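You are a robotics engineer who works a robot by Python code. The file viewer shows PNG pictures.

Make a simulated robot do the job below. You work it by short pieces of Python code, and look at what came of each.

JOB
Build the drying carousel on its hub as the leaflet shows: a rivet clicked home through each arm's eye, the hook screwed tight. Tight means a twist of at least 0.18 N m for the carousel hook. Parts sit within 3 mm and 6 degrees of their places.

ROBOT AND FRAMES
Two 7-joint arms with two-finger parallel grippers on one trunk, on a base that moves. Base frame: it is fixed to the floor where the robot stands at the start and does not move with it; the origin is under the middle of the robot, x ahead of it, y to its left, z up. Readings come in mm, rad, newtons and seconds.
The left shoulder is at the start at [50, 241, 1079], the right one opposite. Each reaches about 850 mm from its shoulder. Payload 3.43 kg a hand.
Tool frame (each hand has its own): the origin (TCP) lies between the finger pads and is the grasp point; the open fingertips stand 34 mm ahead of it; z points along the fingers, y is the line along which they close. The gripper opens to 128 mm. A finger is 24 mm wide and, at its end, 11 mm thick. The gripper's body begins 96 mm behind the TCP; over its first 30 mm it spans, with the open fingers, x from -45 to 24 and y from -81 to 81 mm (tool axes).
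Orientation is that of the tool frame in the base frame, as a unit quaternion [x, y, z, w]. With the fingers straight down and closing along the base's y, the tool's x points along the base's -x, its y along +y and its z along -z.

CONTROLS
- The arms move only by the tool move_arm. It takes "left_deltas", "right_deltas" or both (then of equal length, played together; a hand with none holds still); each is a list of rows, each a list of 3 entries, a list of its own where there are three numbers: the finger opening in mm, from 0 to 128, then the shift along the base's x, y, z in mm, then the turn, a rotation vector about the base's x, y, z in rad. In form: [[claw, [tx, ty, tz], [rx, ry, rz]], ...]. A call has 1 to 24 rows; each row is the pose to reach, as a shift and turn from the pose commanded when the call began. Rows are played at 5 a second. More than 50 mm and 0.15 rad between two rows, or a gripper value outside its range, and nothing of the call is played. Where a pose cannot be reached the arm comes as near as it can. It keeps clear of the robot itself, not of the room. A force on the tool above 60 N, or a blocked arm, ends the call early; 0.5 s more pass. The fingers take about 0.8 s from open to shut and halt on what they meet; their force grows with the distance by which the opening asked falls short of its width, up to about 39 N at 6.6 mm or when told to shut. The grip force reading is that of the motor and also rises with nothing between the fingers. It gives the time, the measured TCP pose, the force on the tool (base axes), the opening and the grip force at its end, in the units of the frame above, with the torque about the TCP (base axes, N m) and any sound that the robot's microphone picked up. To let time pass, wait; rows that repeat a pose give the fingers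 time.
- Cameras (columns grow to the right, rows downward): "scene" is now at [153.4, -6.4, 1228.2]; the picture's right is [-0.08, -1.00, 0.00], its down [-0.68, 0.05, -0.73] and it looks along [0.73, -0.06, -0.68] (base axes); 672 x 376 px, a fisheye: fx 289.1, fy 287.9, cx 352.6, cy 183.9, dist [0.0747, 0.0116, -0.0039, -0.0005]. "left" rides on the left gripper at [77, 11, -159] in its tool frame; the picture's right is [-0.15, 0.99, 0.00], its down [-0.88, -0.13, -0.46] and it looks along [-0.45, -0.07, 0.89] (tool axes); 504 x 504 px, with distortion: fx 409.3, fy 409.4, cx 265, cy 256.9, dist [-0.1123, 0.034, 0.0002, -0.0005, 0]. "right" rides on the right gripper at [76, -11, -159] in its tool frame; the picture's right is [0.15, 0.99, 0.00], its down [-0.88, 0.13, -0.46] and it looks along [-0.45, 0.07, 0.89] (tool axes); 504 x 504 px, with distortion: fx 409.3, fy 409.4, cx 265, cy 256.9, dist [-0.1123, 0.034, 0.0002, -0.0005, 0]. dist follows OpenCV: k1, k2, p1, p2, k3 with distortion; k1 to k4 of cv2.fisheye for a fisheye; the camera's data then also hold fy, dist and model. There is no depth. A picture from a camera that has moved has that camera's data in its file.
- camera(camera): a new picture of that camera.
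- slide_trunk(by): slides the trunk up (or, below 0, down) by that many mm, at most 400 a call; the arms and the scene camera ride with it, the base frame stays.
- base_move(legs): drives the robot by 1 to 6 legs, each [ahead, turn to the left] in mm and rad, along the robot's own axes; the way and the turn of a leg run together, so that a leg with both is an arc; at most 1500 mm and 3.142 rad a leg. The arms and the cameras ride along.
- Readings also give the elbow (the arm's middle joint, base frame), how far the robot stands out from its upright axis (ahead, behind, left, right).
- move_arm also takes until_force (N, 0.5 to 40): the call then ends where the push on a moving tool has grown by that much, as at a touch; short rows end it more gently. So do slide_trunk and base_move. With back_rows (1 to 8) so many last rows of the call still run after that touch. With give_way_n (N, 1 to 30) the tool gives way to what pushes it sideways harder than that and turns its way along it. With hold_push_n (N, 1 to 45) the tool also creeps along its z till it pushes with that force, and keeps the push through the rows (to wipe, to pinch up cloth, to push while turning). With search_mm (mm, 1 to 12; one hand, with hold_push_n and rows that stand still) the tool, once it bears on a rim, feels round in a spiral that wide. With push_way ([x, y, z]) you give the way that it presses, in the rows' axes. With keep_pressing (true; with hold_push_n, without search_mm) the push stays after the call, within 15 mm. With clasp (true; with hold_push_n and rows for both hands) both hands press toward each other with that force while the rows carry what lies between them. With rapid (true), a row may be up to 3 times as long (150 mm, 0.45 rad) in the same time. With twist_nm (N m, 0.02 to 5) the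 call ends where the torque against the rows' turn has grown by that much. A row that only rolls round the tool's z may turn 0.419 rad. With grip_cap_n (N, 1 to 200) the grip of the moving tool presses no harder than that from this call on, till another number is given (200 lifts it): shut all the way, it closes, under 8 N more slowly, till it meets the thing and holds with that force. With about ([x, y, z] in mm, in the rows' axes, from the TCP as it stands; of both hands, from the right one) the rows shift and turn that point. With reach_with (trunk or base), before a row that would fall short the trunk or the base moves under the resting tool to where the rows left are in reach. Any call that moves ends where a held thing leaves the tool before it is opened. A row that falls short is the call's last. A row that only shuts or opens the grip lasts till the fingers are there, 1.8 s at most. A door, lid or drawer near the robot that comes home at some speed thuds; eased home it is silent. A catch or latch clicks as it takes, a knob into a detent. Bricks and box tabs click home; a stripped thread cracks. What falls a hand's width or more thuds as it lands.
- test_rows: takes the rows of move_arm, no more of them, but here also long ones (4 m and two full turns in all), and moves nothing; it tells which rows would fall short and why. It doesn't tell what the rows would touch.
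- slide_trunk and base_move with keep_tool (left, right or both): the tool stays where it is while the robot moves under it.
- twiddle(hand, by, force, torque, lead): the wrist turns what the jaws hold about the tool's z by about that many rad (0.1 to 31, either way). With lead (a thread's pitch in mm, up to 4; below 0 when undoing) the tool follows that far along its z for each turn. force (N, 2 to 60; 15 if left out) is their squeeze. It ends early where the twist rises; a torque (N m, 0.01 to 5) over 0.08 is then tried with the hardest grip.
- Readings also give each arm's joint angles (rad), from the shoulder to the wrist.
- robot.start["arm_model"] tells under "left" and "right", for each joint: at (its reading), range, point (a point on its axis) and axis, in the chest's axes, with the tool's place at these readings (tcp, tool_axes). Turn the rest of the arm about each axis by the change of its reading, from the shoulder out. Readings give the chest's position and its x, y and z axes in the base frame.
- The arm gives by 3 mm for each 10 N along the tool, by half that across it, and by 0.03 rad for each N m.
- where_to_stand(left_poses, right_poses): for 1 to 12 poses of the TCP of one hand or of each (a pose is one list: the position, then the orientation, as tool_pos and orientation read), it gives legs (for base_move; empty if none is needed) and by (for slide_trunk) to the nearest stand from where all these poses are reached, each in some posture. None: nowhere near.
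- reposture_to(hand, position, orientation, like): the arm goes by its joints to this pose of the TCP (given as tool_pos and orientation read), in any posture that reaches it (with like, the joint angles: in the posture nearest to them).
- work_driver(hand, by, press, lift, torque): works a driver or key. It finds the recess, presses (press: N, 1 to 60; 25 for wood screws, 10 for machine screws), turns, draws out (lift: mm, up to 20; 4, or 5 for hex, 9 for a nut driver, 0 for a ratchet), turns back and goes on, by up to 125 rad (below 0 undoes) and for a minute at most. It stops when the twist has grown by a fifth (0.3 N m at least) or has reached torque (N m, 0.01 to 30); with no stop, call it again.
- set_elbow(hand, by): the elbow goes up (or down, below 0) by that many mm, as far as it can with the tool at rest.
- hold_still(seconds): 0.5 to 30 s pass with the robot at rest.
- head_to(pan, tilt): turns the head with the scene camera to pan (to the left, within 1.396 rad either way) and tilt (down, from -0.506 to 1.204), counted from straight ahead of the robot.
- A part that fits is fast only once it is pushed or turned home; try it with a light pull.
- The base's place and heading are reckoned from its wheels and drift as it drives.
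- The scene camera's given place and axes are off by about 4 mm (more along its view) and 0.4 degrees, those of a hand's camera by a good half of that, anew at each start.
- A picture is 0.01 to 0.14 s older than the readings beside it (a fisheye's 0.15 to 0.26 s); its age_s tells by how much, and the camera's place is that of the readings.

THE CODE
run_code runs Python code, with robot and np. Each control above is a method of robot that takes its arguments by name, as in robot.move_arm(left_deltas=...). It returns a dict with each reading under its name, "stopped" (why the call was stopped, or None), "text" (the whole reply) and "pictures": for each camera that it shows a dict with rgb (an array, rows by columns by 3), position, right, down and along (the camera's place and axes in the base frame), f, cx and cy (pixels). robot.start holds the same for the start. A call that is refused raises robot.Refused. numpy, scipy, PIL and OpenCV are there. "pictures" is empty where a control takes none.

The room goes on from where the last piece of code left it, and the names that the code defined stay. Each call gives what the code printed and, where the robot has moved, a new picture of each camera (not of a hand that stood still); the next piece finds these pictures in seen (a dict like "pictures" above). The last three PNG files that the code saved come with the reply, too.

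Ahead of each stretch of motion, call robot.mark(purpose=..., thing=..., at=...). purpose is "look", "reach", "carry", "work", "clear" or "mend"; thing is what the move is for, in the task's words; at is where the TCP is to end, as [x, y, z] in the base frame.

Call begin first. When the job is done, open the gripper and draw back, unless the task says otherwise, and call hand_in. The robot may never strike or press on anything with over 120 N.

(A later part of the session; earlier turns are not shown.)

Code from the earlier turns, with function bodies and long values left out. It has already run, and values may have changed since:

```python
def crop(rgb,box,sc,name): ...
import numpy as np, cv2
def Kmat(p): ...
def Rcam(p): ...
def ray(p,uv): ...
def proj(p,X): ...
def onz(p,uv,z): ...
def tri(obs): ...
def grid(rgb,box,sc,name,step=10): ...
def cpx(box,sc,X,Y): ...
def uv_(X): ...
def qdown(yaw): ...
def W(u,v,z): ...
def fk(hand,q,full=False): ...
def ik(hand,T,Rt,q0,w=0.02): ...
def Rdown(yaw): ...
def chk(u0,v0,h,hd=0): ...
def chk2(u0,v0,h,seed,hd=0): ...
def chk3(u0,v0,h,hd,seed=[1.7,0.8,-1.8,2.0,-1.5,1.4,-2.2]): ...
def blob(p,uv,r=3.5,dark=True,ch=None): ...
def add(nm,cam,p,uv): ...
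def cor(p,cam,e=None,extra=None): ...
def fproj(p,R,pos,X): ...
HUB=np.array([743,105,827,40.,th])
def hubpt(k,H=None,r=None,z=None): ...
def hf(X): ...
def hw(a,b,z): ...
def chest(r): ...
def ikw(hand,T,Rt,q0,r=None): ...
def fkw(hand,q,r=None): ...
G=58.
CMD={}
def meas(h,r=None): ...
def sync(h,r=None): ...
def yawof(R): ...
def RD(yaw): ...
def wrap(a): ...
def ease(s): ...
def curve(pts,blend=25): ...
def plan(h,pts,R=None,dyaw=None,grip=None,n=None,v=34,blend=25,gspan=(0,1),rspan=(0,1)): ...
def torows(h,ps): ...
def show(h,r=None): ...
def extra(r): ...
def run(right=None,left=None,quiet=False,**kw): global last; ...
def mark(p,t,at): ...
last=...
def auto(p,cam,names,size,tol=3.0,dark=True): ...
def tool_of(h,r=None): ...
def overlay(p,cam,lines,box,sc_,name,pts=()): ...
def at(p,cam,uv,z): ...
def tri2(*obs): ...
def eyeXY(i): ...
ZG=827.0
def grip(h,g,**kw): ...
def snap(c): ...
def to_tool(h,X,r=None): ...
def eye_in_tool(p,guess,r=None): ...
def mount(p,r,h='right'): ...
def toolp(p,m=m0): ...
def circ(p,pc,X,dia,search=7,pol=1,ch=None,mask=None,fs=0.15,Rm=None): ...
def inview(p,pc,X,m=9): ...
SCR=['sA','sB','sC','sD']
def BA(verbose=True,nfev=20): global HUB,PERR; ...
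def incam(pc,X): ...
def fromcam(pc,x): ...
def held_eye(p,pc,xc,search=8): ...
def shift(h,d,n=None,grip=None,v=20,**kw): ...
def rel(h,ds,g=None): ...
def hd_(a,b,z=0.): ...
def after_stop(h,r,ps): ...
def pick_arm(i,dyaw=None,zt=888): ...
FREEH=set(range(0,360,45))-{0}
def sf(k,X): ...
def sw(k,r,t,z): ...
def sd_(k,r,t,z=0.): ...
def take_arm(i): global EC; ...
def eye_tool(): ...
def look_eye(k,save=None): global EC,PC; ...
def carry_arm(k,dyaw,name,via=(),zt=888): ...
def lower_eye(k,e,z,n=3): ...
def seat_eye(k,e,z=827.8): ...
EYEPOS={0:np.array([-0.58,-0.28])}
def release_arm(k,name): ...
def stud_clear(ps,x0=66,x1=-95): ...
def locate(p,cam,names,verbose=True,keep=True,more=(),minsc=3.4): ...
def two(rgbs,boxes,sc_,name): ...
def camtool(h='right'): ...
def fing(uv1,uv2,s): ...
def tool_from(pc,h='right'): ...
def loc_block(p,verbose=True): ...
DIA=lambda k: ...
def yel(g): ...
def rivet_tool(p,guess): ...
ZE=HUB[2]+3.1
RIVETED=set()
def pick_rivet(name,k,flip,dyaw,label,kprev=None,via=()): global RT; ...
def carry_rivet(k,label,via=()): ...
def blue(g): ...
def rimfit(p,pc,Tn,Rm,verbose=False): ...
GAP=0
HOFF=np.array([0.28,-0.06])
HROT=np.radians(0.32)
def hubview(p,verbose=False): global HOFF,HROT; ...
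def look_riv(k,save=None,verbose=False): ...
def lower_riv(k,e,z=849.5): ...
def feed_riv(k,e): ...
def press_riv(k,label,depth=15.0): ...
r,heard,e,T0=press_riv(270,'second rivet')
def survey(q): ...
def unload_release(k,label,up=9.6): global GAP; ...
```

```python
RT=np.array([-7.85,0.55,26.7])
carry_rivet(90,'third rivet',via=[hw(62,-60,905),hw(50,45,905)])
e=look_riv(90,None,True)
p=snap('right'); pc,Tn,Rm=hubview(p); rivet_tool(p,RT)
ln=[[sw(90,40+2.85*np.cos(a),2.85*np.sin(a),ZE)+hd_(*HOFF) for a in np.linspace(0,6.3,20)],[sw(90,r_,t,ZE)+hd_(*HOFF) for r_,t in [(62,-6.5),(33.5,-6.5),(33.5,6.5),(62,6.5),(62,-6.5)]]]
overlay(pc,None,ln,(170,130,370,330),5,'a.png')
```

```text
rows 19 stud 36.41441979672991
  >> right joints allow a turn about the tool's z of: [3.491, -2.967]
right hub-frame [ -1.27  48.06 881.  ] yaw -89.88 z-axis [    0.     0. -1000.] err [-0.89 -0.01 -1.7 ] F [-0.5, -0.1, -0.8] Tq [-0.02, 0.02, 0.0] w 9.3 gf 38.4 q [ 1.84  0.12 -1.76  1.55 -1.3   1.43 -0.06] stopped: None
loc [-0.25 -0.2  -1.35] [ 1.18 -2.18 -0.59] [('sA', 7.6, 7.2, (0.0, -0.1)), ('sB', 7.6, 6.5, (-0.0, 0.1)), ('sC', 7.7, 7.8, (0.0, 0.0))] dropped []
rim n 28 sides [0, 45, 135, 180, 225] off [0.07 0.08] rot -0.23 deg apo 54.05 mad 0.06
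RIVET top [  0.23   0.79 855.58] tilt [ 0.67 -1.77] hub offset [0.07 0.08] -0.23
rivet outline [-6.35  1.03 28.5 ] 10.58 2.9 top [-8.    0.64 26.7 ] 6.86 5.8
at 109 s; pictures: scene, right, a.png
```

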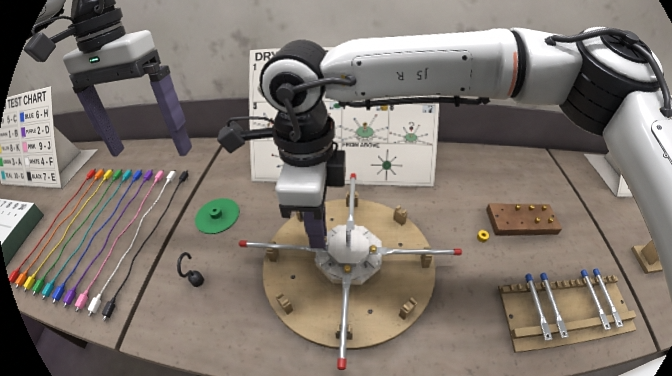

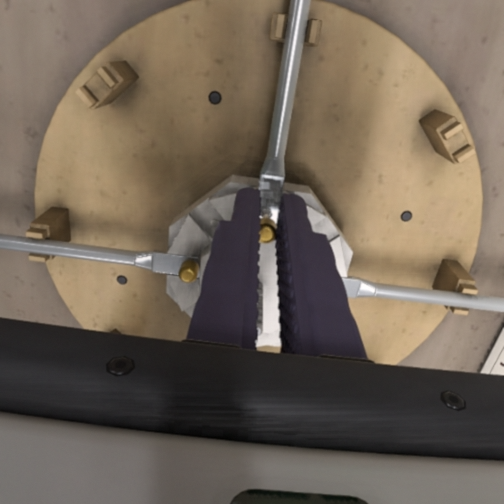

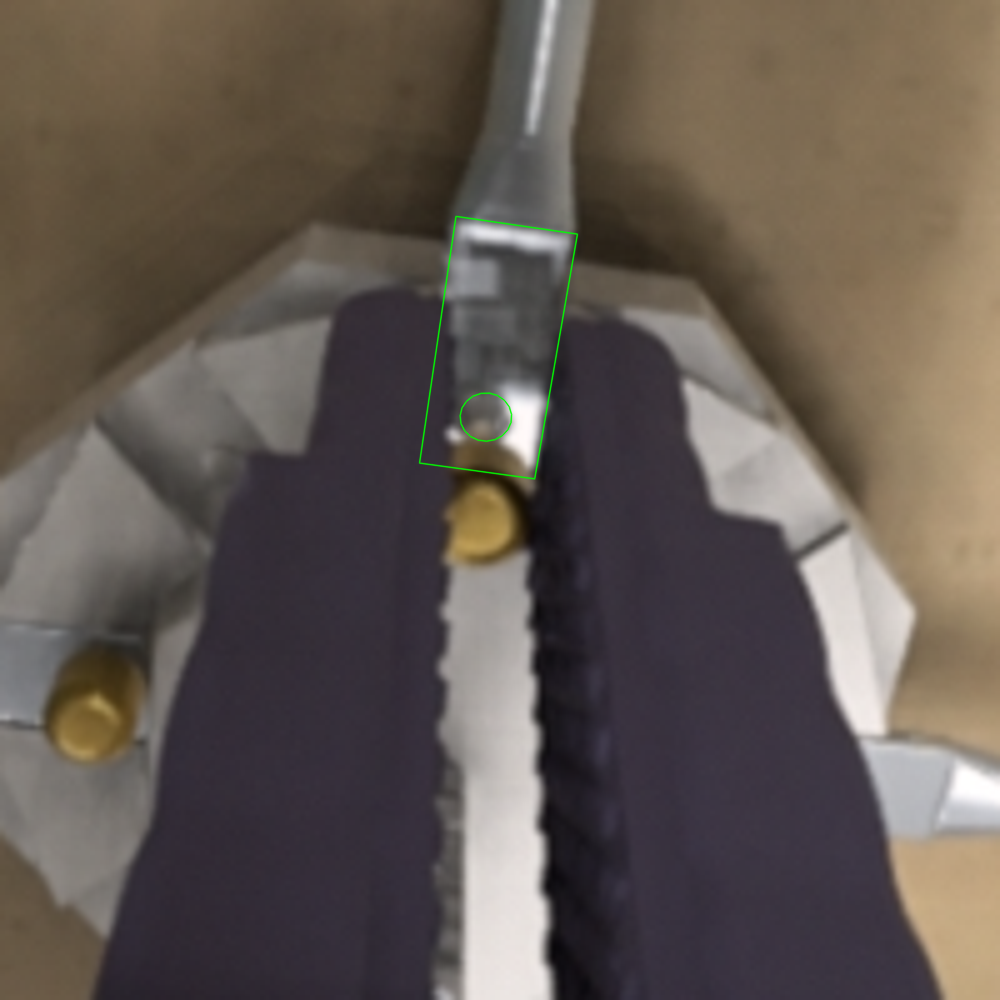

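```python
def set_rivet(k,e,label):
    lower_riv(k,e); e=look_riv(k)
    assert np.hypot(e[0],e[1])<1.9
    r=feed_riv(k,e); e=look_riv(k)
    assert r['stopped'] and 839.5<e[2]<843.6 and np.hypot(e[0],e[1])<1.2,'check depth'
    r,heard,e,T0=press_riv(k,label); print('snap',heard)
    assert heard,'no snap'
    if r['stopped']: print('stopped by force; unload by hand'); return
    up=float(np.clip(meas('right')[0][2]-CMD['right'][0][2],8.2,10.0))+0.4
    unload_release(k,label,up)
set_rivet(90,e,'third rivet')
```

```text
RIVET top [  0.98  -1.02 850.47] tilt [ 1.39 -0.86] hub offset [0.1  0.16] -0.15
  >> right joints allow a turn about the tool's z of: [3.491, -2.967]
  >> stopped in row 6 (right hand): the force on the tool changed by as much as was asked; the commanded pose now lies on the row's line, as far along as the tool got
right hub-frame [  0.07  46.67 867.6 ] yaw -89.79 z-axis [    5.      3.3 -1000. ] err [ 0.26 -0.95  3.95] F [0.1, 1.2, 0.4] Tq [0.04, 0.0, -0.03] w 9.3 gf 39.2 q [ 1.82  0.12 -1.77  1.56 -1.32  1.4  -0.06] stopped: stopped in row 6 (right hand): the force on the tool changed by as much as was asked; the commanded pose now lies on the row's line, as far along as the tool got
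RIVET top [ -1.82  -0.2  841.49] tilt [3.56 4.84] hub offset [0.19 1.17] 0.0
Traceback (most recent call last):
  File "code63", line 12, in <module>
    set_rivet(90,e,'third rivet')
    ~~~~~~~~~^^^^^^^^^^^^^^^^^^^^
  File "code63", line 6, in set_rivet
    assert r['stopped'] and 839.5<e[2]<843.6 and np.hypot(e[0],e[1])<1.2,'check depth'
           ^^^^^^^^^^^^^^^^^^^^^^^^^^^^^^^^^^^^^^^^^^^^^^^^^^^^^^^^^^^^^
AssertionError: check depth
at 111 s; pictures: scene, right
```

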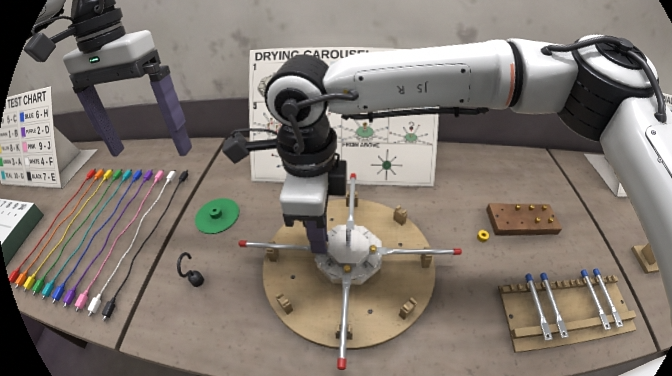

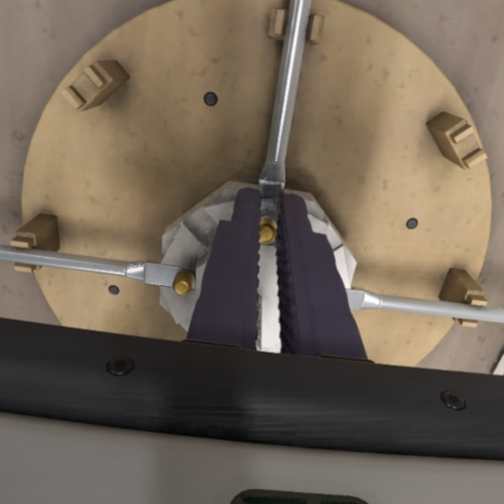

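```python
p=snap('right'); HOFF=np.array([0.1,0.05]); pc,Tn,Rm=hubview(p,True); rivet_tool(p,RT)
H0=np.array([0.1,0.05]); print(sf(90,Tn+Rm@RT-hd_(*H0)))
ln=[[sw(90,r_,t,ZE)+hd_(*H0) for r_,t in [(62,-6.5),(33.5,-6.5),(33.5,6.5),(62,6.5),(62,-6.5)]],[sw(k+22.5,53.95/np.cos(np.pi/8),0,HUB[2])+hd_(*H0) for k in range(0,405,45)]]
overlay(pc,None,ln,(150,140,380,330),4.6,'a.png')
```

```text
loc [-1.25 -0.26 -1.41] [ 1.23 -2.76 -2.24] [('sA', 7.5, 7.3, (0.0, -0.1)), ('sB', 7.7, 6.5, (-0.1, 0.0)), ('sC', 7.7, 7.7, (0.0, 0.1))] dropped []
rim n 32 sides [0, 45, 135, 180, 225] off [0.17 1.62] rot -0.21 deg apo 54.05 mad 0.25
rivet outline [-6.76  1.2  28.5 ] 10.78 3.1 top [-7.49  1.72 26.7 ] 7.84 4.0
[ 39.29  -0.28 841.44]
at 111 s; pictures: a.png
```

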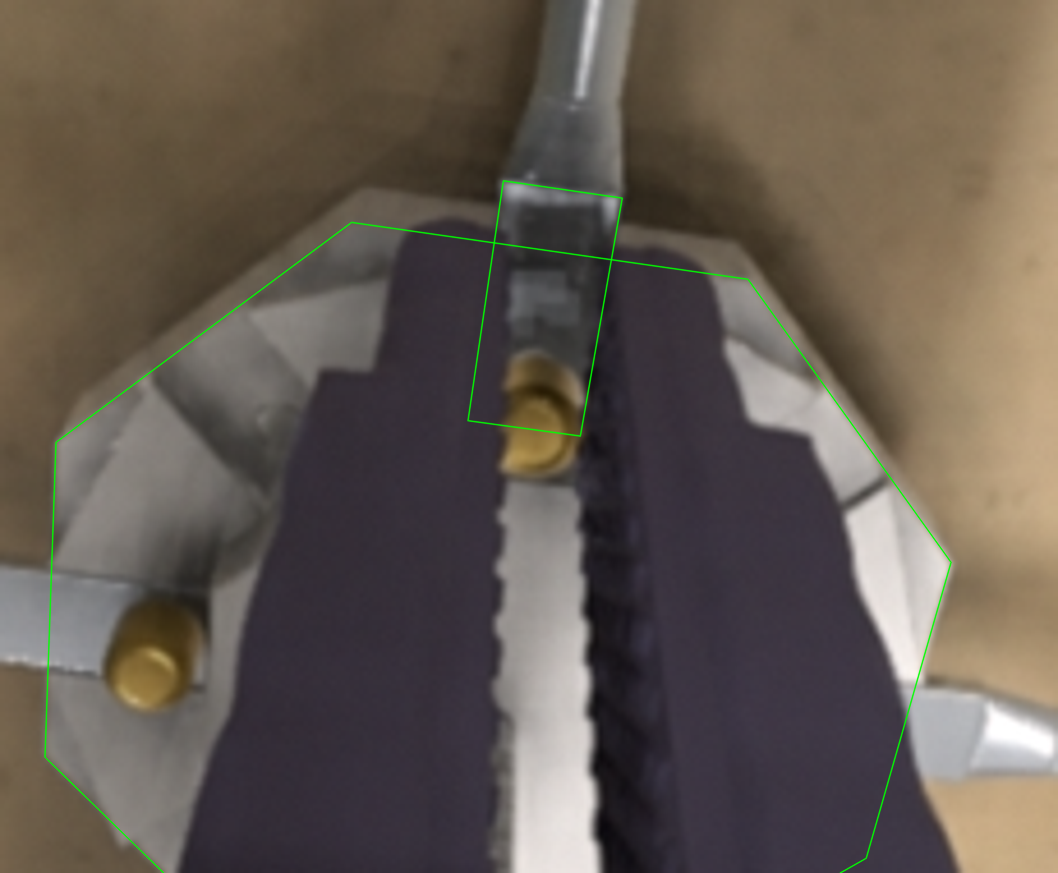

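```python
HOFF=np.array([0.1,0.05]); HROT=np.radians(-0.15)
def hubview(p,verbose=False):
    global HOFF,HROT
    pc=locate(p,'right',SCR,keep=False,verbose=verbose); Tn,Rm=tool_from(pc)
    if np.hypot(*hf(pc['position'])[:2])<62:
        o=rimfit(p,pc,Tn,Rm,verbose)
        if o is not None: HOFF,HROT=o
    return pc,Tn,Rm
def press_riv(k,label,depth=15.0,corr=np.zeros(3)):
    T0=CMD['right'][0].copy(); mark('work',label,T0-[0,0,6])
    ps=rel('right',[corr+np.array([-0.6,0,-depth])*s for s in (0.2,0.4,0.6,0.75,0.9,1.0)])
    r=run(right=ps,until_force=22); heard='heard' in r['text'] and 'snap' in r['text'].split('heard')[1]
    if r['stopped']: after_stop('right',r,ps)
    e=look_riv(k); return r,heard,e,T0
r,heard,e,T0=press_riv(90,'third rivet',corr=sd_(90,0.5,0.1)); print(heard)
if heard and not r['stopped']:
    up=float(np.clip(meas('right')[0][2]-CMD['right'][0][2],8.2,10.0))+0.4
    unload_release(90,'third rivet',up)
```

```text
>> right joints allow a turn about the tool's z of: [3.491, -2.967]
  >> heard: snap
right hub-frame [ -0.33  48.67 860.7 ] yaw -89.88 z-axis [  13.9    4.5 -999.9] err [1.16 0.55 8.1 ] F [3.2, 2.3, 16.4] Tq [-0.05, -0.05, 0.01] w 9.3 gf 39.3 q [ 1.81  0.12 -1.78  1.57 -1.34  1.38 -0.05] stopped: None
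RIVET top [  0.74   0.33 834.25] tilt [14.12  4.07] hub offset [0.1  0.05] -0.15
True
  >> right joints allow a turn about the tool's z of: [3.491, -2.967]
right hub-frame [ -0.94  47.01 862.4 ] yaw -89.88 z-axis [    3.3     2.2 -1000. ] err [-0.64 -0.75  1.2 ] F [0.4, -0.1, 0.6] Tq [0.02, -0.01, 0.03] w 9.3 gf 38.6 q [ 1.81  0.12 -1.78  1.56 -1.33  1.4  -0.06] stopped: None
loc [-1.56  0.07 -0.71] [ 1.42 -1.65 -0.6 ] [('sA', 7.6, 7.5, (0.0, -0.1)), ('sB', 7.6, 6.5, (-0.1, 0.0)), ('sC', 7.6, 7.9, (0.0, 0.0))] dropped []
eye 0 [-0.45 -2.3 ] 4.8 0.9; stud [ -2.92  -1.62 882.  ] 0.6
at 115 s; pictures: scene, right, a.png
```

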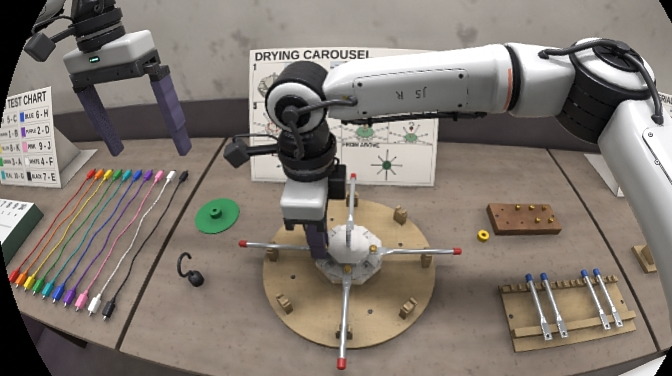

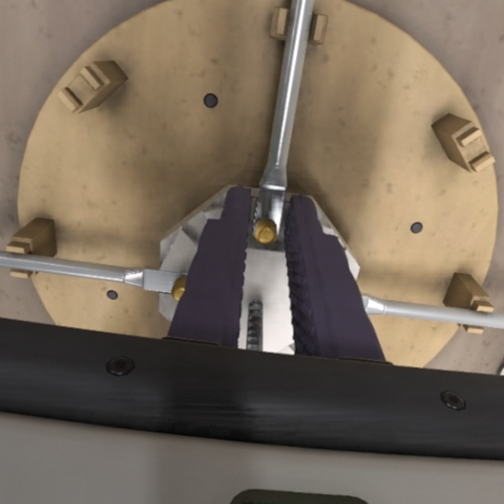

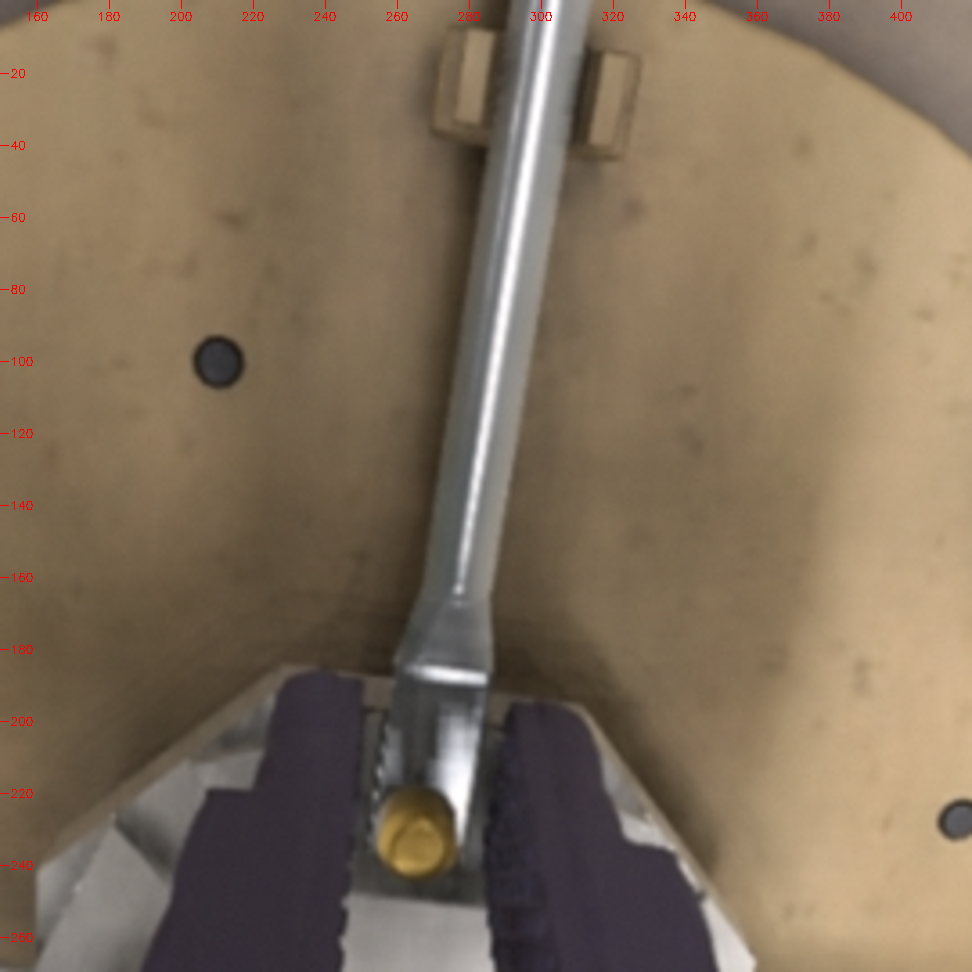

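```python
def rivet_tool(p,guess):
    ct=camtool(); g=np.array(guess,float)
    uv2,d2,s2=circ(p,ct,g,7.4,1,pol=0,fs=0.07); b=onz(ct,uv2,g[2]); print('rivet top seen',b,round(d2,2),round(s2,1))
    return np.array([(g[0]+b[0])/2,0.58,g[2]])
pick_rivet('r5',0,False,np.pi/2,'fourth rivet',kprev=90,via=[hw(55,50,900),hw(70,-60,900)])
carry_rivet(0,'fourth rivet',via=[hw(62,-70,905)])
e=look_riv(0,None,True); survey(snap('right')); grid(snap('right')['rgb'],(150,0,420,270),3.6,'a.png',20)
```

```text
rows 19 stud 34.84717105136239
  >> right joints allow a turn about the tool's z of: [5.585, -0.349]
right hub-frame [ 129.8  -352.93  840.2 ] yaw 0.17 z-axis [    0.4     2.  -1000. ] err [-0.93  0.33  1.1 ] F [-0.2, -0.1, 0.3] Tq [-0.01, 0.0, 0.02] w 18.5 gf 0.0 q [ 1.7   1.02 -1.76  1.48 -1.49  1.5  -2.58] stopped: None
rivet in tool [ 6.03  0.98 27.7 ]
rivet top seen [ 5.38  1.54 27.7 ] 7.67 3.1
right hub-frame [ 129.84 -353.02  840.1 ] yaw 0.06 z-axis [    0.4     2.  -1000. ] err [-0.93  0.23  1.  ] F [-0.9, -0.6, -0.3] Tq [0.01, 0.0, -0.02] w 9.6 gf 39.1 q [ 1.7   1.02 -1.76  1.48 -1.49  1.5  -2.58] stopped: None
rivet top seen [ 4.99  0.31 27.7 ] 7.4 3.7
rows 17 stud 34.21588414087609
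  >> right joints allow a turn about the tool's z of: [5.236, -1.222]
right hub-frame [ 46.04  -2.25 884.9 ] yaw 0.06 z-axis [   -1.6     2.4 -1000. ] err [-0.81 -1.5   1.2 ] F [0.6, -0.2, 0.0] Tq [0.04, 0.0, 0.01] w 9.6 gf 38.8 q [ 1.77  0.26 -1.69  1.52 -1.37  1.52 -1.78] stopped: None
loc [ 0.35  0.89 -0.34] [ 1.63 -0.57  1.84] [('sB', 7.6, 7.6, (-0.0, -0.0)), ('sD', 7.7, 6.9, (0.0, 0.0))] dropped []
rim n 40 sides [45, 90, 135, 225, 270, 315] off [-0.14 -0.31] rot 0.41 deg apo 53.96 mad 0.04
RIVET top [  0.79  -0.95 856.99] tilt [-0.61  1.9 ] hub offset [-0.14 -0.31] 0.41
loc [ 0.35  0.89 -0.36] [ 1.63 -0.56  1.82] [('sB', 7.6, 7.5, (-0.0, -0.0)), ('sD', 7.7, 6.8, (0.0, 0.0))] dropped []
rim n 41 sides [45, 90, 135, 225, 270, 315] off [-0.15 -0.31] rot 0.38 deg apo 53.95 mad 0.04
eye 0 [-1.76  2.23] 6.0 2.0; stud [ -0.33  -0.09 882.  ] 7.4
at 124 s; pictures: scene, right, g.png, a.png
```

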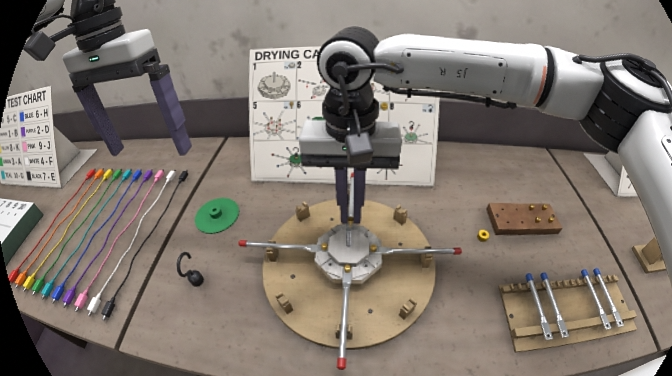

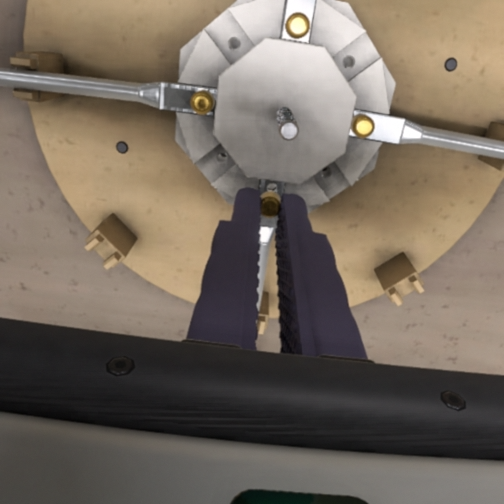

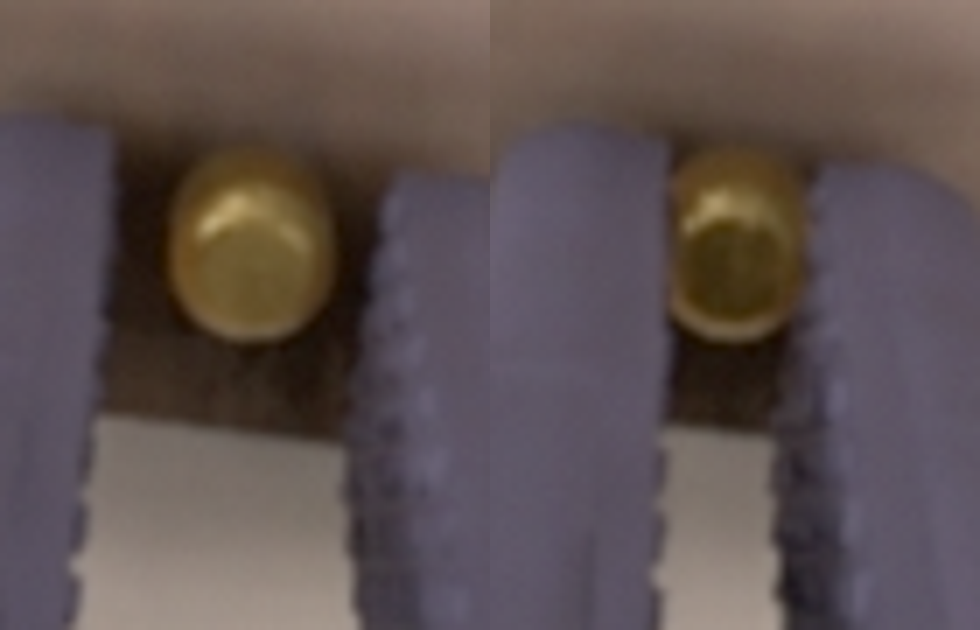

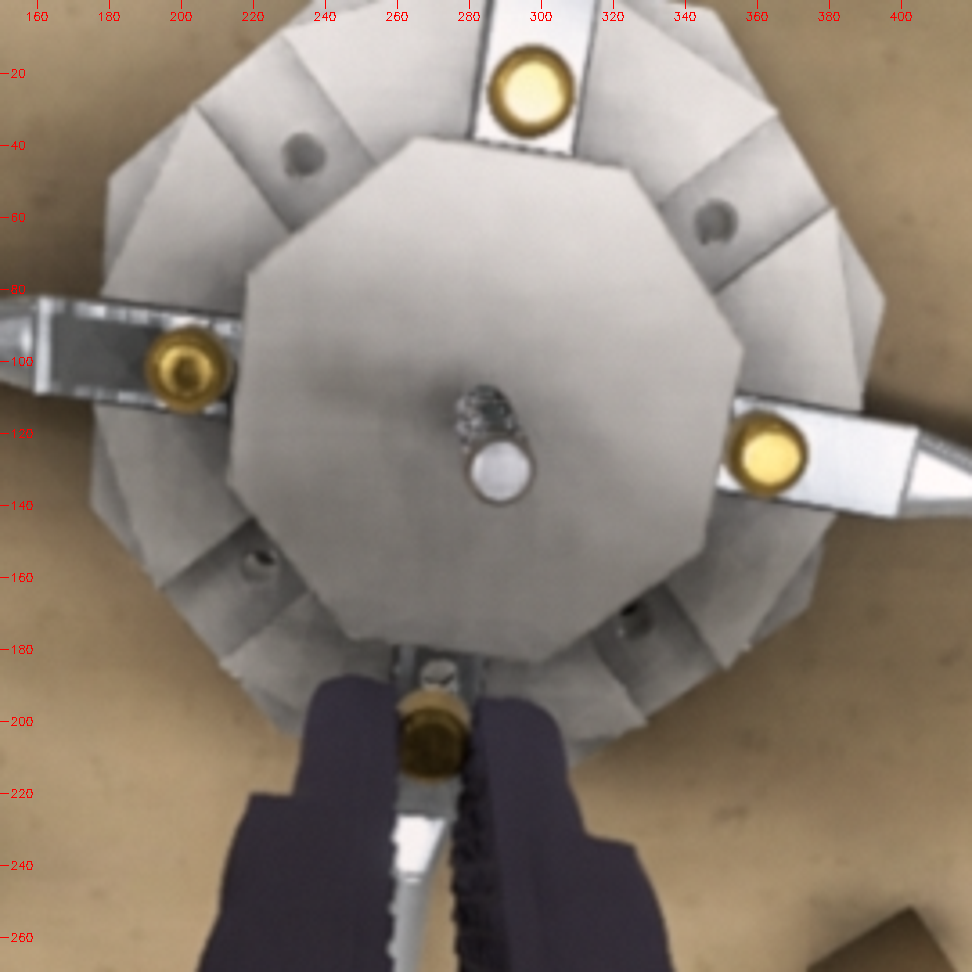

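```python
def eye_check(k,p=None,name='b.png'):
    p=p or snap('right'); pc,Tn,Rm=hubview(p); o=hd_(*HOFF)+sd_(k,0,40*HROT)
    ln=[[sw(k,40+2.85*np.cos(a),2.85*np.sin(a),ZE)+o for a in np.linspace(0,6.3,20)],[sw(k,r_,t,ZE)+o for r_,t in [(62,-6.5),(33.5,-6.5),(33.5,6.5),(62,6.5),(62,-6.5)]]]
    overlay(pc,None,ln,(235,165,305,245),11,name)
eye_check(0); print(RT)
```

```text
[ 5.51  0.6  27.7 ]
at 124 s; pictures: b.png
```

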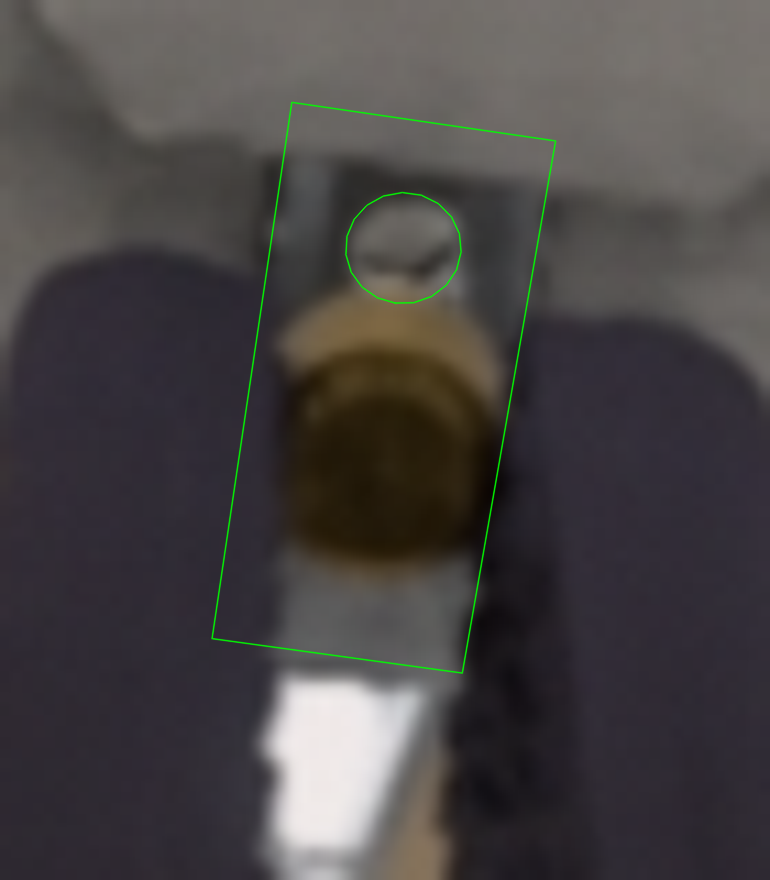

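```python
def lower_riv(k,e,z=849.5):
    T,R,_=CMD['right']; ecmd=sf(k,T+R.apply(RT)-hd_(*HOFF))-[40,40*HROT,0]; m=0.5*(e+ecmd); print('cmd-based',ecmd)
    d=sd_(k,0.1-m[0],-m[1]); dz=z-m[2]
    return run(right=rel('right',[d+[0,0,dz*0.4],d+[0,0,dz*0.85],d+[0,0,dz]]),quiet=True)
def feed_riv(k,e):
    d=sd_(k,-e[0],-e[1])*0.6; dz=837.5-e[2]
    ps=rel('right',[d+[0,0,dz*s] for s in (0.06,0.2,0.4,0.6,0.8,1.0)])
    r=run(right=ps,until_force=5); after_stop('right',r,ps); return r
def set_rivet(k,e,label):
    lower_riv(k,e); e=look_riv(k)
    assert np.hypot(e[0],e[1])<1.9
    r=feed_riv(k,e); e=look_riv(k)
    assert r['stopped'] and 839.5<e[2]<843.6 and np.hypot(e[0],e[1])<1.2,'check depth'
    r,heard,e,T0=press_riv(k,label); print('snap',heard)
    assert heard,'no snap'
    if r['stopped']: print('stopped by force; unload by hand'); return
    up=float(np.clip(meas('right')[0][2]-CMD['right'][0][2],8.2,10.0))+0.4
    unload_release(k,label,up)
set_rivet(0,e,'fourth rivet')
```

```text
cmd-based [  0.86   0.09 856.  ]
RIVET top [ -0.43   0.22 849.7 ] tilt [-1.07  3.04] hub offset [-0.11 -0.34] 0.4
  >> right joints allow a turn about the tool's z of: [4.887, -1.222]
  >> stopped in row 6 (right hand): the force on the tool changed by as much as was asked; the commanded pose now lies on the row's line, as far along as the tool got
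right hub-frame [ 46.68  -0.14 868.7 ] yaw 0.06 z-axis [   -3.5     2.7 -1000. ] err [ 0.9  -0.26  4.19] F [0.0, -0.3, 1.5] Tq [0.01, 0.02, 0.02] w 9.6 gf 39.4 q [ 1.74  0.26 -1.7   1.52 -1.4   1.49 -1.78] stopped: stopped in row 6 (right hand): the force on the tool changed by as much as was asked; the commanded pose now lies on the row's line, as far along as the tool got
RIVET top [ -0.01  -0.14 841.79] tilt [-2.21  3.09] hub offset [ 0.11 -0.32] -0.19
  >> right joints allow a turn about the tool's z of: [4.887, -1.222]
  >> heard: snap
right hub-frame [ 46.27  -1.5  862.7 ] yaw -0.05 z-axis [    2.4     1.6 -1000. ] err [ 0.6  -1.36  9.  ] F [1.9, -2.6, 15.2] Tq [-0.02, 0.13, 0.03] w 9.6 gf 38.7 q [ 1.73  0.26 -1.71  1.52 -1.41  1.48 -1.78] stopped: None
RIVET top [  0.87  -0.01 834.62] tilt [5.23 1.98] hub offset [ 1.06 -0.32] 0.28
snap True
  >> right joints allow a turn about the tool's z of: [4.887, -1.222]
right hub-frame [ 47.42  -0.37 863.7 ] yaw 0.06 z-axis [    0.4     2.  -1000. ] err [ 1.5  -0.76  0.6 ] F [0.7, 0.4, 1.7] Tq [-0.02, -0.04, 0.02] w 9.6 gf 38.8 q [ 1.73  0.26 -1.7   1.52 -1.41  1.48 -1.78] stopped: None
loc [ 0.17  0.49 -0.18] [ 0.99 -0.25 -0.05] [('sB', 7.7, 7.7, (0.0, 0.0)), ('sD', 7.7, 6.9, (0.0, -0.0))] dropped []
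rim n 35 sides [45, 90, 135, 225, 270, 315] off [-0.14 -0.33] rot 0.08 deg apo 53.89 mad 0.04
stud [ -0.55  -0.11 882.  ] 7.9
at 130 s; pictures: scene, right, a.png
```

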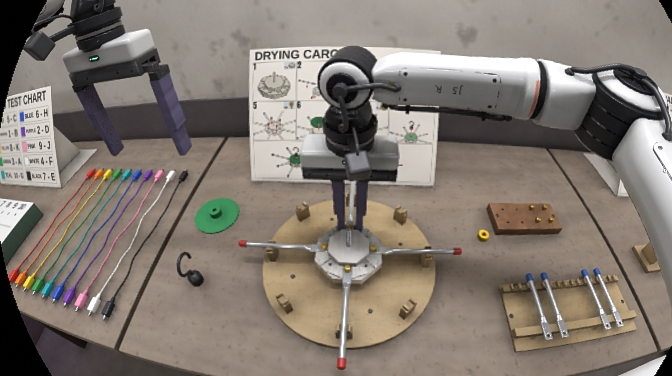

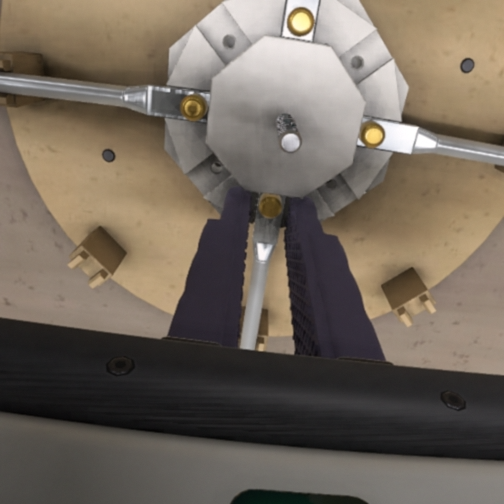

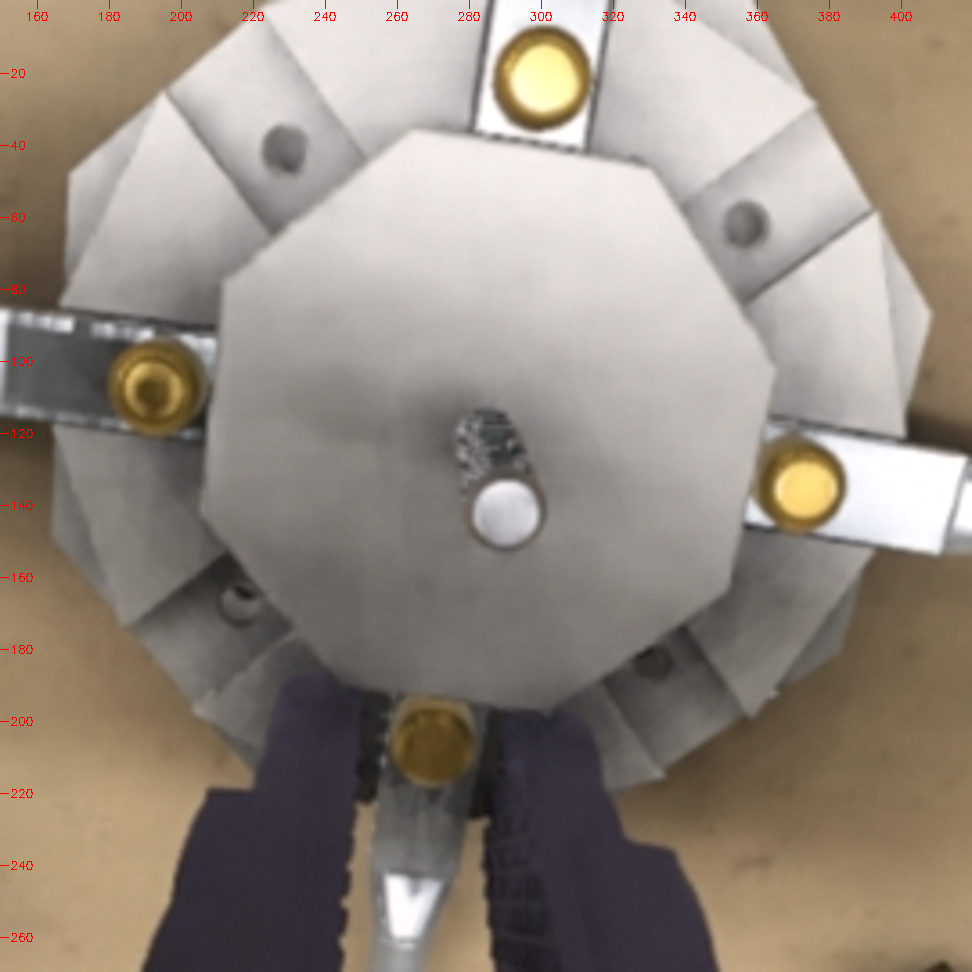

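```python
def pick_arm(i,dyaw=None,zt=890,kprev=None,via=(),label='next short arm'):
    e=eyeXY(i); Tg=hw(e[0]+G,e[1],ZG); T0,R0_,g=CMD['right']
    mark('reach',label,Tg); sv=CMD['right']
    out=sd_(kprev,1.5,0) if kprev is not None else np.zeros(3)
    ps=rel('right',[out*0.6+[0,0,6],out+[0,0,20]]); CMD['right']=[ps[-1][1],R0_,g]
    ps+=plan('right',[np.r_[(T0+out*8)[:2],max(zt,T0[2]+40)]]+list(via)+[np.r_[Tg[:2],zt-8],Tg+[0,0,18]],R=RD(HUB[4]),dyaw=dyaw,grip=19,blend=35,rspan=(0.04,1) if dyaw else (0,1))
    CMD['right']=sv
    ps+=[(19,Tg+[0,0,7],ps[-1][2]),(19,Tg,ps[-1][2])]
    print('rows',len(ps),'stud',stud_clear(ps,14,-14)); assert stud_clear(ps,14,-14)>28
    r=run(right=ps); assert not r['stopped'] and np.abs(meas('right')[0]-CMD['right'][0]).max()<3.5
    take_arm(i); assert 6<last['right_grip_width']<9
def look_eye(k,save=None):
    global EC,PC
    p=snap('right'); PC,Tn,Rm=hubview(p)
    EC,uv,d,s=held_eye(p,PC,EC,4); e=sf(k,fromcam(PC,EC)-hd_(*HOFF))-[40,40*HROT,0]; print('EYE',e,round(d,2),round(s,1),'hub offset',HOFF,round(np.degrees(HROT),2))
    if save: grid(p['rgb'],(200,30,380,180),5.5,save,20)
    return e
def lower_eye(k,e,z=831.8):
    T,R,_=CMD['right']; ecmd=sf(k,T+R.apply(camtool()['position']+Rcam(camtool())@EC)-hd_(*HOFF))-[40,40*HROT,0]; m=0.5*(e+ecmd); print('cmd-based',ecmd)
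    d=sd_(k,0.2-m[0],-m[1],0); dz=z-m[2]
    return run(right=rel('right',[d*0.7+[0,0,dz*0.3],d+[0,0,dz*0.7],d+[0,0,dz]]),quiet=True)
def seat_eye(k,e,z=828.0):
    d=sd_(k,-e[0],-e[1],0)*0.7; dz=z-e[2]
    ps=rel('right',[d+[0,0,dz*0.15],d+[0,0,dz*0.45],d+[0,0,dz*0.8],d+[0,0,dz]])
    r=run(right=ps,until_force=4); after_stop('right',r,ps); return r
def eye_tool(): return camtool()['position']+Rcam(camtool())@EC
pick_arm(1,kprev=0,via=[hw(60,-80,900)],label='first short arm')
ps=carry_arm(45,np.pi/4,'first short arm',via=[hw(105,-60,890)]); print(len(ps),stud_clear(ps,66,-60)); assert stud_clear(ps,66,-60)>25
r=run(right=ps)
e=look_eye(45); r=lower_eye(45,e,832.2); e=look_eye(45)
if np.abs(e[:2]).max()<1.6:
    r=seat_eye(45,e); e=look_eye(45,'a.png')
```

```text
rows 16 stud 32.65128893851328
  >> right joints allow a turn about the tool's z of: [5.061, -0.873]
right hub-frame [ -92.31 -320.51  826.4 ] yaw 0.06 z-axis [    0.     0. -1000.] err [-1.34 -0.08 -0.6 ] F [-0.4, -0.1, -0.8] Tq [0.01, 0.0, -0.01] w 18.3 gf 0.0 q [ 1.69  1.5  -1.75  2.42 -1.61  1.52 -2.11] stopped: None
right hub-frame [ -92.28 -320.83  826.5 ] yaw 0.06 z-axis [   -0.4    -2.  -1000. ] err [-1.44 -0.38 -0.5 ] F [-0.4, -0.1, 0.3] Tq [0.0, 0.0, -0.01] w 7.4 gf 39.1 q [ 1.69  1.5  -1.75  2.42 -1.61  1.52 -2.11] stopped: None
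loc [ 0.64  0.21 -0.11] [ 0.25 -0.77  0.09] [('e2', 5.7, 7.3, (0.0, 0.0)), ('rs1', 7.8, 7.0, (-0.0, -0.0))] dropped []
eye in cam [  9.83 -67.85 168.48] 6.01 9.0 [0.23 0.68 0.06]
eye in tool [57.56  0.51 24.28]
18 27.053170294958143
  >> right joints allow a turn about the tool's z of: [5.76, -0.349]
right hub-frame [ 71.29  69.41 864.9 ] yaw 44.92 z-axis [   -0.4     2.  -1000. ] err [ 0.25 -0.78  0.62] F [-0.1, 0.2, -0.2] Tq [-0.02, -0.01, -0.02] w 7.4 gf 38.8 q [ 1.68  0.   -1.65  1.17 -1.44  1.54 -2.65] stopped: None
EYE [  1.73  -0.69 840.93] 5.72 8.0 hub offset [ 0.08 -0.32] 0.23
cmd-based [  1.74   0.16 839.97]
EYE [ -0.74   0.71 832.44] 5.53 7.6 hub offset [-0.01 -0.3 ] 0.21
  >> right joints allow a turn about the tool's z of: [5.76, -0.349]
right hub-frame [ 68.66  67.67 852.6 ] yaw 45.03 z-axis [   -0.4     2.  -1000. ] err [-2.01 -0.78  1.01] F [-0.7, 0.3, 1.0] Tq [0.02, -0.04, 0.02] w 7.4 gf 39.4 q [ 1.66  0.01 -1.66  1.19 -1.45  1.52 -2.64] stopped: None
EYE [ -0.85   0.07 828.54] 5.54 7.5 hub offset [ 0.13 -0.29] -0.03
at 140 s; pictures: scene, right, a.png
```

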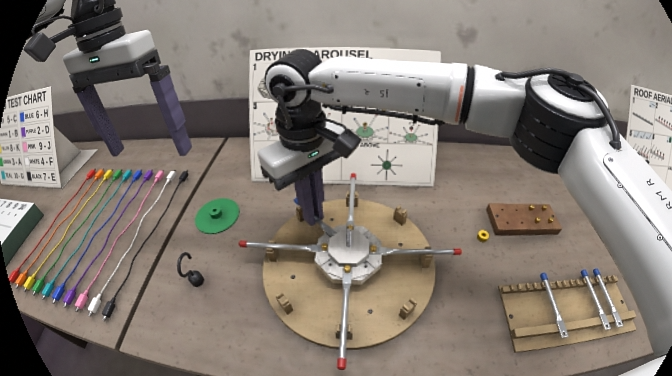

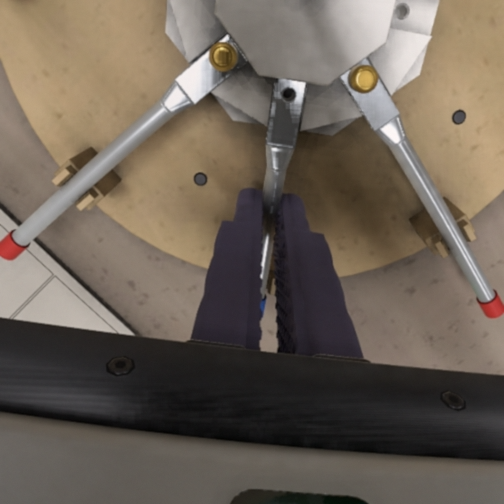

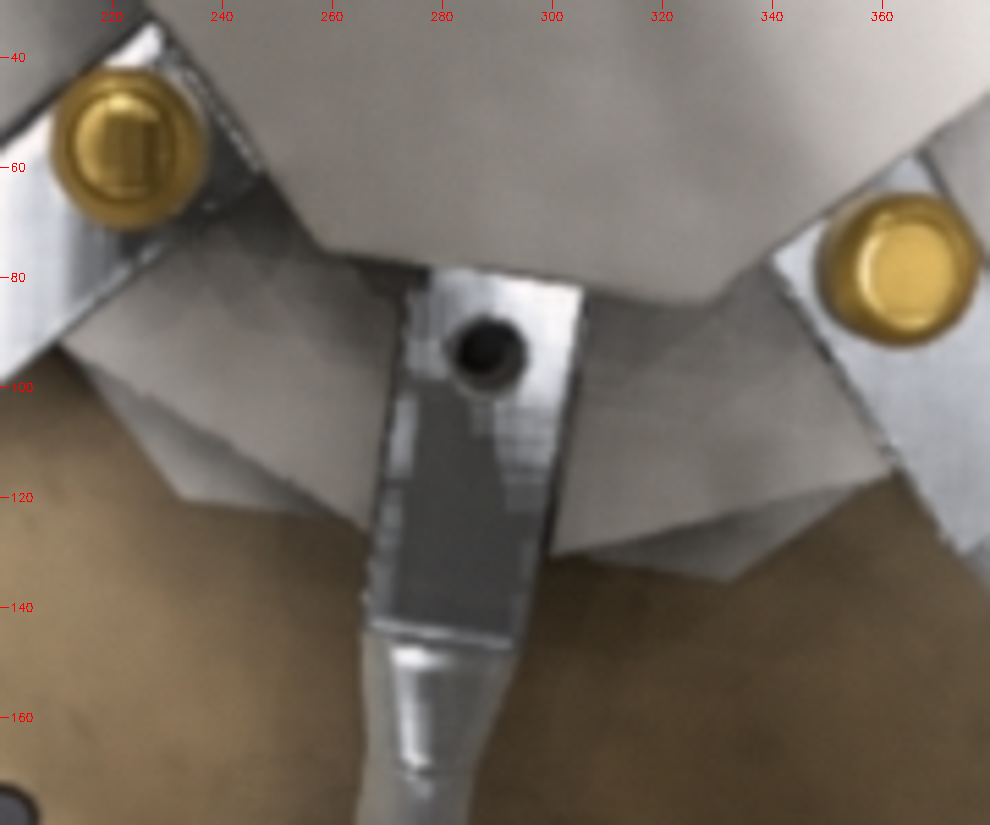

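```python
EC0=np.array([9.83,-67.85,168.48]); print(EC); e0=sf(45,fromcam(PC,EC0)-hd_(*HOFF))-[40,40*HROT,0]; print(e0)
r=run(right=rel('right',[sd_(45,0.5,0,-0.4)]),quiet=True)
def release_arm(k,name):
    global GAP
    mark('clear',name,CMD['right'][0]+[0,0,35])
    grip('right',19,quiet=True); FREEH.discard(k)
    GAP=10; p=snap('right'); pc,Tn,Rm=hubview(p); GAP=0
    o=hd_(*HOFF)+sd_(k,0,40*HROT)
    uv,dd,s=circ(p,pc,hubpt(k,z=ZE)+o,5.9,4,fs=0.04); e=sf(k,onz(pc,uv,ZE)-o)-[40,0,0]; print('eye after release',e,round(dd,2),round(s,1)); EYEPOS[k]=e[:2]
    ln=[[sw(k,40+2.9*np.cos(a),2.9*np.sin(a),ZE)+o for a in np.linspace(0,6.3,20)],[sw(k,r_,t,ZE)+o for r_,t in [(62,-6.5),(33.5,-6.5),(33.5,6.5),(62,6.5),(62,-6.5)]]]
    overlay(pc,None,ln,(240,60,335,165),7,'rel.png'); return e
e=release_arm(45,'first short arm')
```

```text
[ 10.06 -68.2  168.33]
[ -0.45  -0.1  828.57]
eye after release [  0.45  -0.27 827.56] 5.74 8.0
at 141 s; pictures: scene, right, rel.png
```

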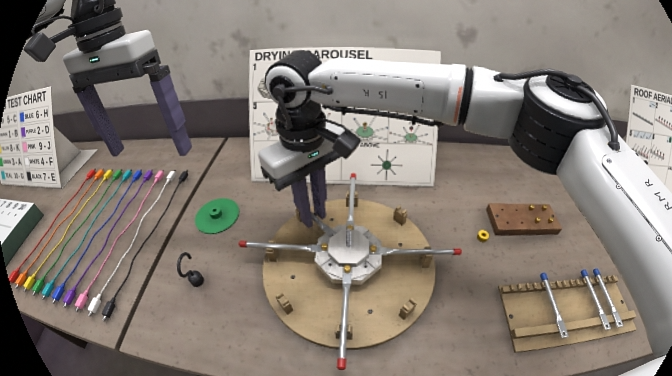

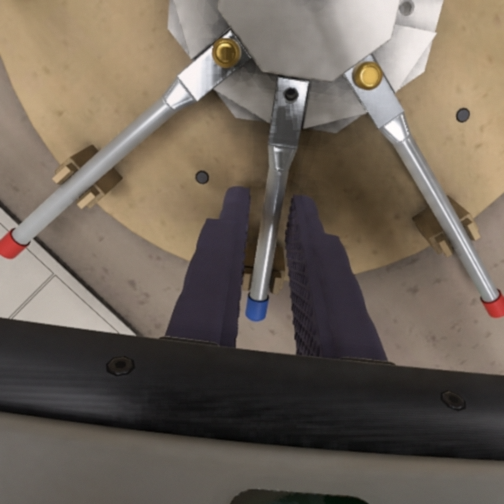

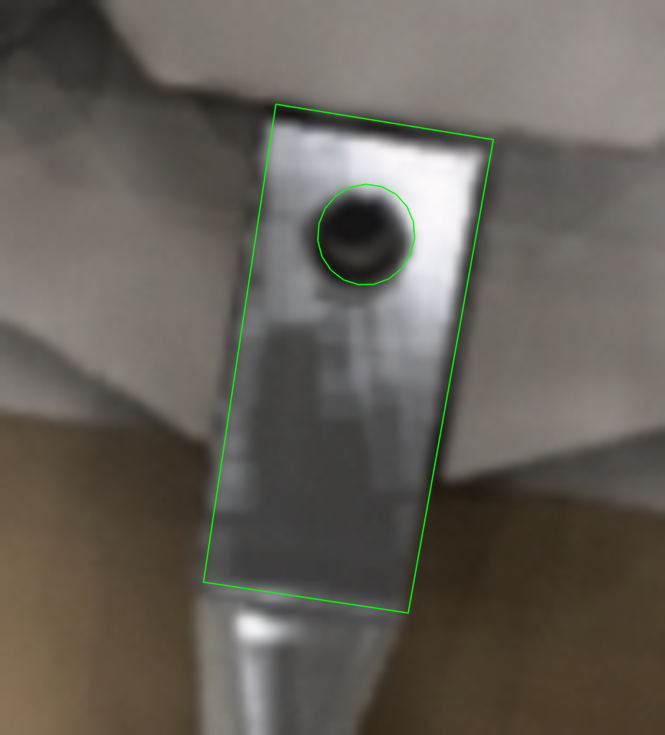

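```python
EYEPOS[45]=np.array([0.8,-0.3])
def look_eye(k,save=None):
    global PC
    p=snap('right'); PC,Tn,Rm=hubview(p)
    E2,uv,d,s=held_eye(p,PC,EC,3); e=sf(k,fromcam(PC,EC)-hd_(*HOFF))-[40,40*HROT,0]; print('EYE',e,'seen shift',E2-EC,round(d,2),round(s,1),'hub offset',HOFF,round(np.degrees(HROT),2))
    assert np.linalg.norm(E2-EC)<1.0
    if save:
        o=hd_(*HOFF)+sd_(k,0,40*HROT); z=e[2]
        ln=[[sw(k,40+2.9*np.cos(a),2.9*np.sin(a),z)+o for a in np.linspace(0,6.3,20)],[sw(k,r_,t,z)+o for r_,t in [(62,-6.5),(33.5,-6.5),(33.5,6.5),(62,6.5),(62,-6.5)]]]
        overlay(PC,None,ln,(240,60,335,165),7,save)
    return e
def place_arm(k,dyaw,label,via=()):
    ps=carry_arm(k,dyaw,label,via=via); print(len(ps),stud_clear(ps,66,-60)); assert stud_clear(ps,66,-60)>24
    r=run(right=ps); assert not r['stopped']
    e=look_eye(k); r=lower_eye(k,e,832.2); e=look_eye(k)
    assert np.abs(e[:2]).max()<1.7
    r=seat_eye(k,e); e=look_eye(k,'a.png'); return e
pick_arm(2,dyaw=-np.pi/4,kprev=45,via=[hw(75,-60,895)],label='second short arm')
e=place_arm(315,-np.pi/4,'second short arm')
if e[2]<828.9 and np.abs(e[:2]).max()<0.75: release_arm(315,'second short arm')
```

```text
rows 20 stud 67.59285916685067
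  >> right joints allow a turn about the tool's z of: [5.236, -0.698]
right hub-frame [ -90.15 -351.78  827.5 ] yaw -0.19 z-axis [    4.3     1.2 -1000. ] err [ 0.8  -0.07  0.5 ] F [0.2, -0.5, -0.1] Tq [-0.01, 0.01, -0.04] w 19.3 gf 0.1 q [ 1.68  1.61 -1.73  2.39 -1.61  1.53 -2.25] stopped: None
right hub-frame [ -90.38 -351.76  827.2 ] yaw -0.19 z-axis [    4.3     1.2 -1000. ] err [0.6  0.03 0.2 ] F [-0.6, 0.4, 0.5] Tq [0.01, 0.01, 0.0] w 7.6 gf 39.1 q [ 1.68  1.61 -1.73  2.39 -1.61  1.53 -2.25] stopped: None
loc [ 0.46 -0.   -0.58] [-0.04 -0.38  0.48] [('e5', 5.8, 8.6, (0.0, 0.0)), ('rs1', 7.7, 7.5, (-0.0, -0.0))] dropped []
eye in cam [  9.98 -69.38 168.69] 5.86 8.8 [-0.21  0.7   0.03]
eye in tool [58.84  0.48 25.17]
14 34.83894087646662
  >> right joints allow a turn about the tool's z of: [4.189, -1.745]
right hub-frame [ 71.15 -69.78 865.2 ] yaw -45.12 z-axis [   -3.9    -2.2 -1000. ] err [0.88 1.65 0.03] F [-0.4, 0.2, -0.5] Tq [0.02, 0.0, 0.03] w 7.6 gf 39.0 q [ 1.75  0.44 -1.73  1.59 -1.41  1.49 -1.11] stopped: None
EYE [  1.99   1.26 840.32] seen shift [-0.19  0.04  0.03] 6.07 7.4 hub offset [ 0.04 -0.22] -0.1
cmd-based [  1.82   0.2  840.  ]
EYE [ -0.13  -0.6  832.34] seen shift [-0.17  0.    0.01] 5.97 7.8 hub offset [ 0.11 -0.22] -0.12
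  >> right joints allow a turn about the tool's z of: [4.189, -1.92]
right hub-frame [ 68.73 -71.   855.4 ] yaw -45.03 z-axis [   -3.3     2.2 -1000. ] err [-0.91  0.07  2.53] F [-0.2, -1.0, 3.6] Tq [0.14, 0.11, 0.04] w 7.6 gf 38.8 q [ 1.74  0.45 -1.74  1.6  -1.42  1.47 -1.11] stopped: None
EYE [  0.08  -0.58 831.04] seen shift [-0.2  -0.05 -0.01] 5.93 7.7 hub offset [ 0.13 -0.3 ] -0.04
at 152 s; pictures: scene, right, a.png
```

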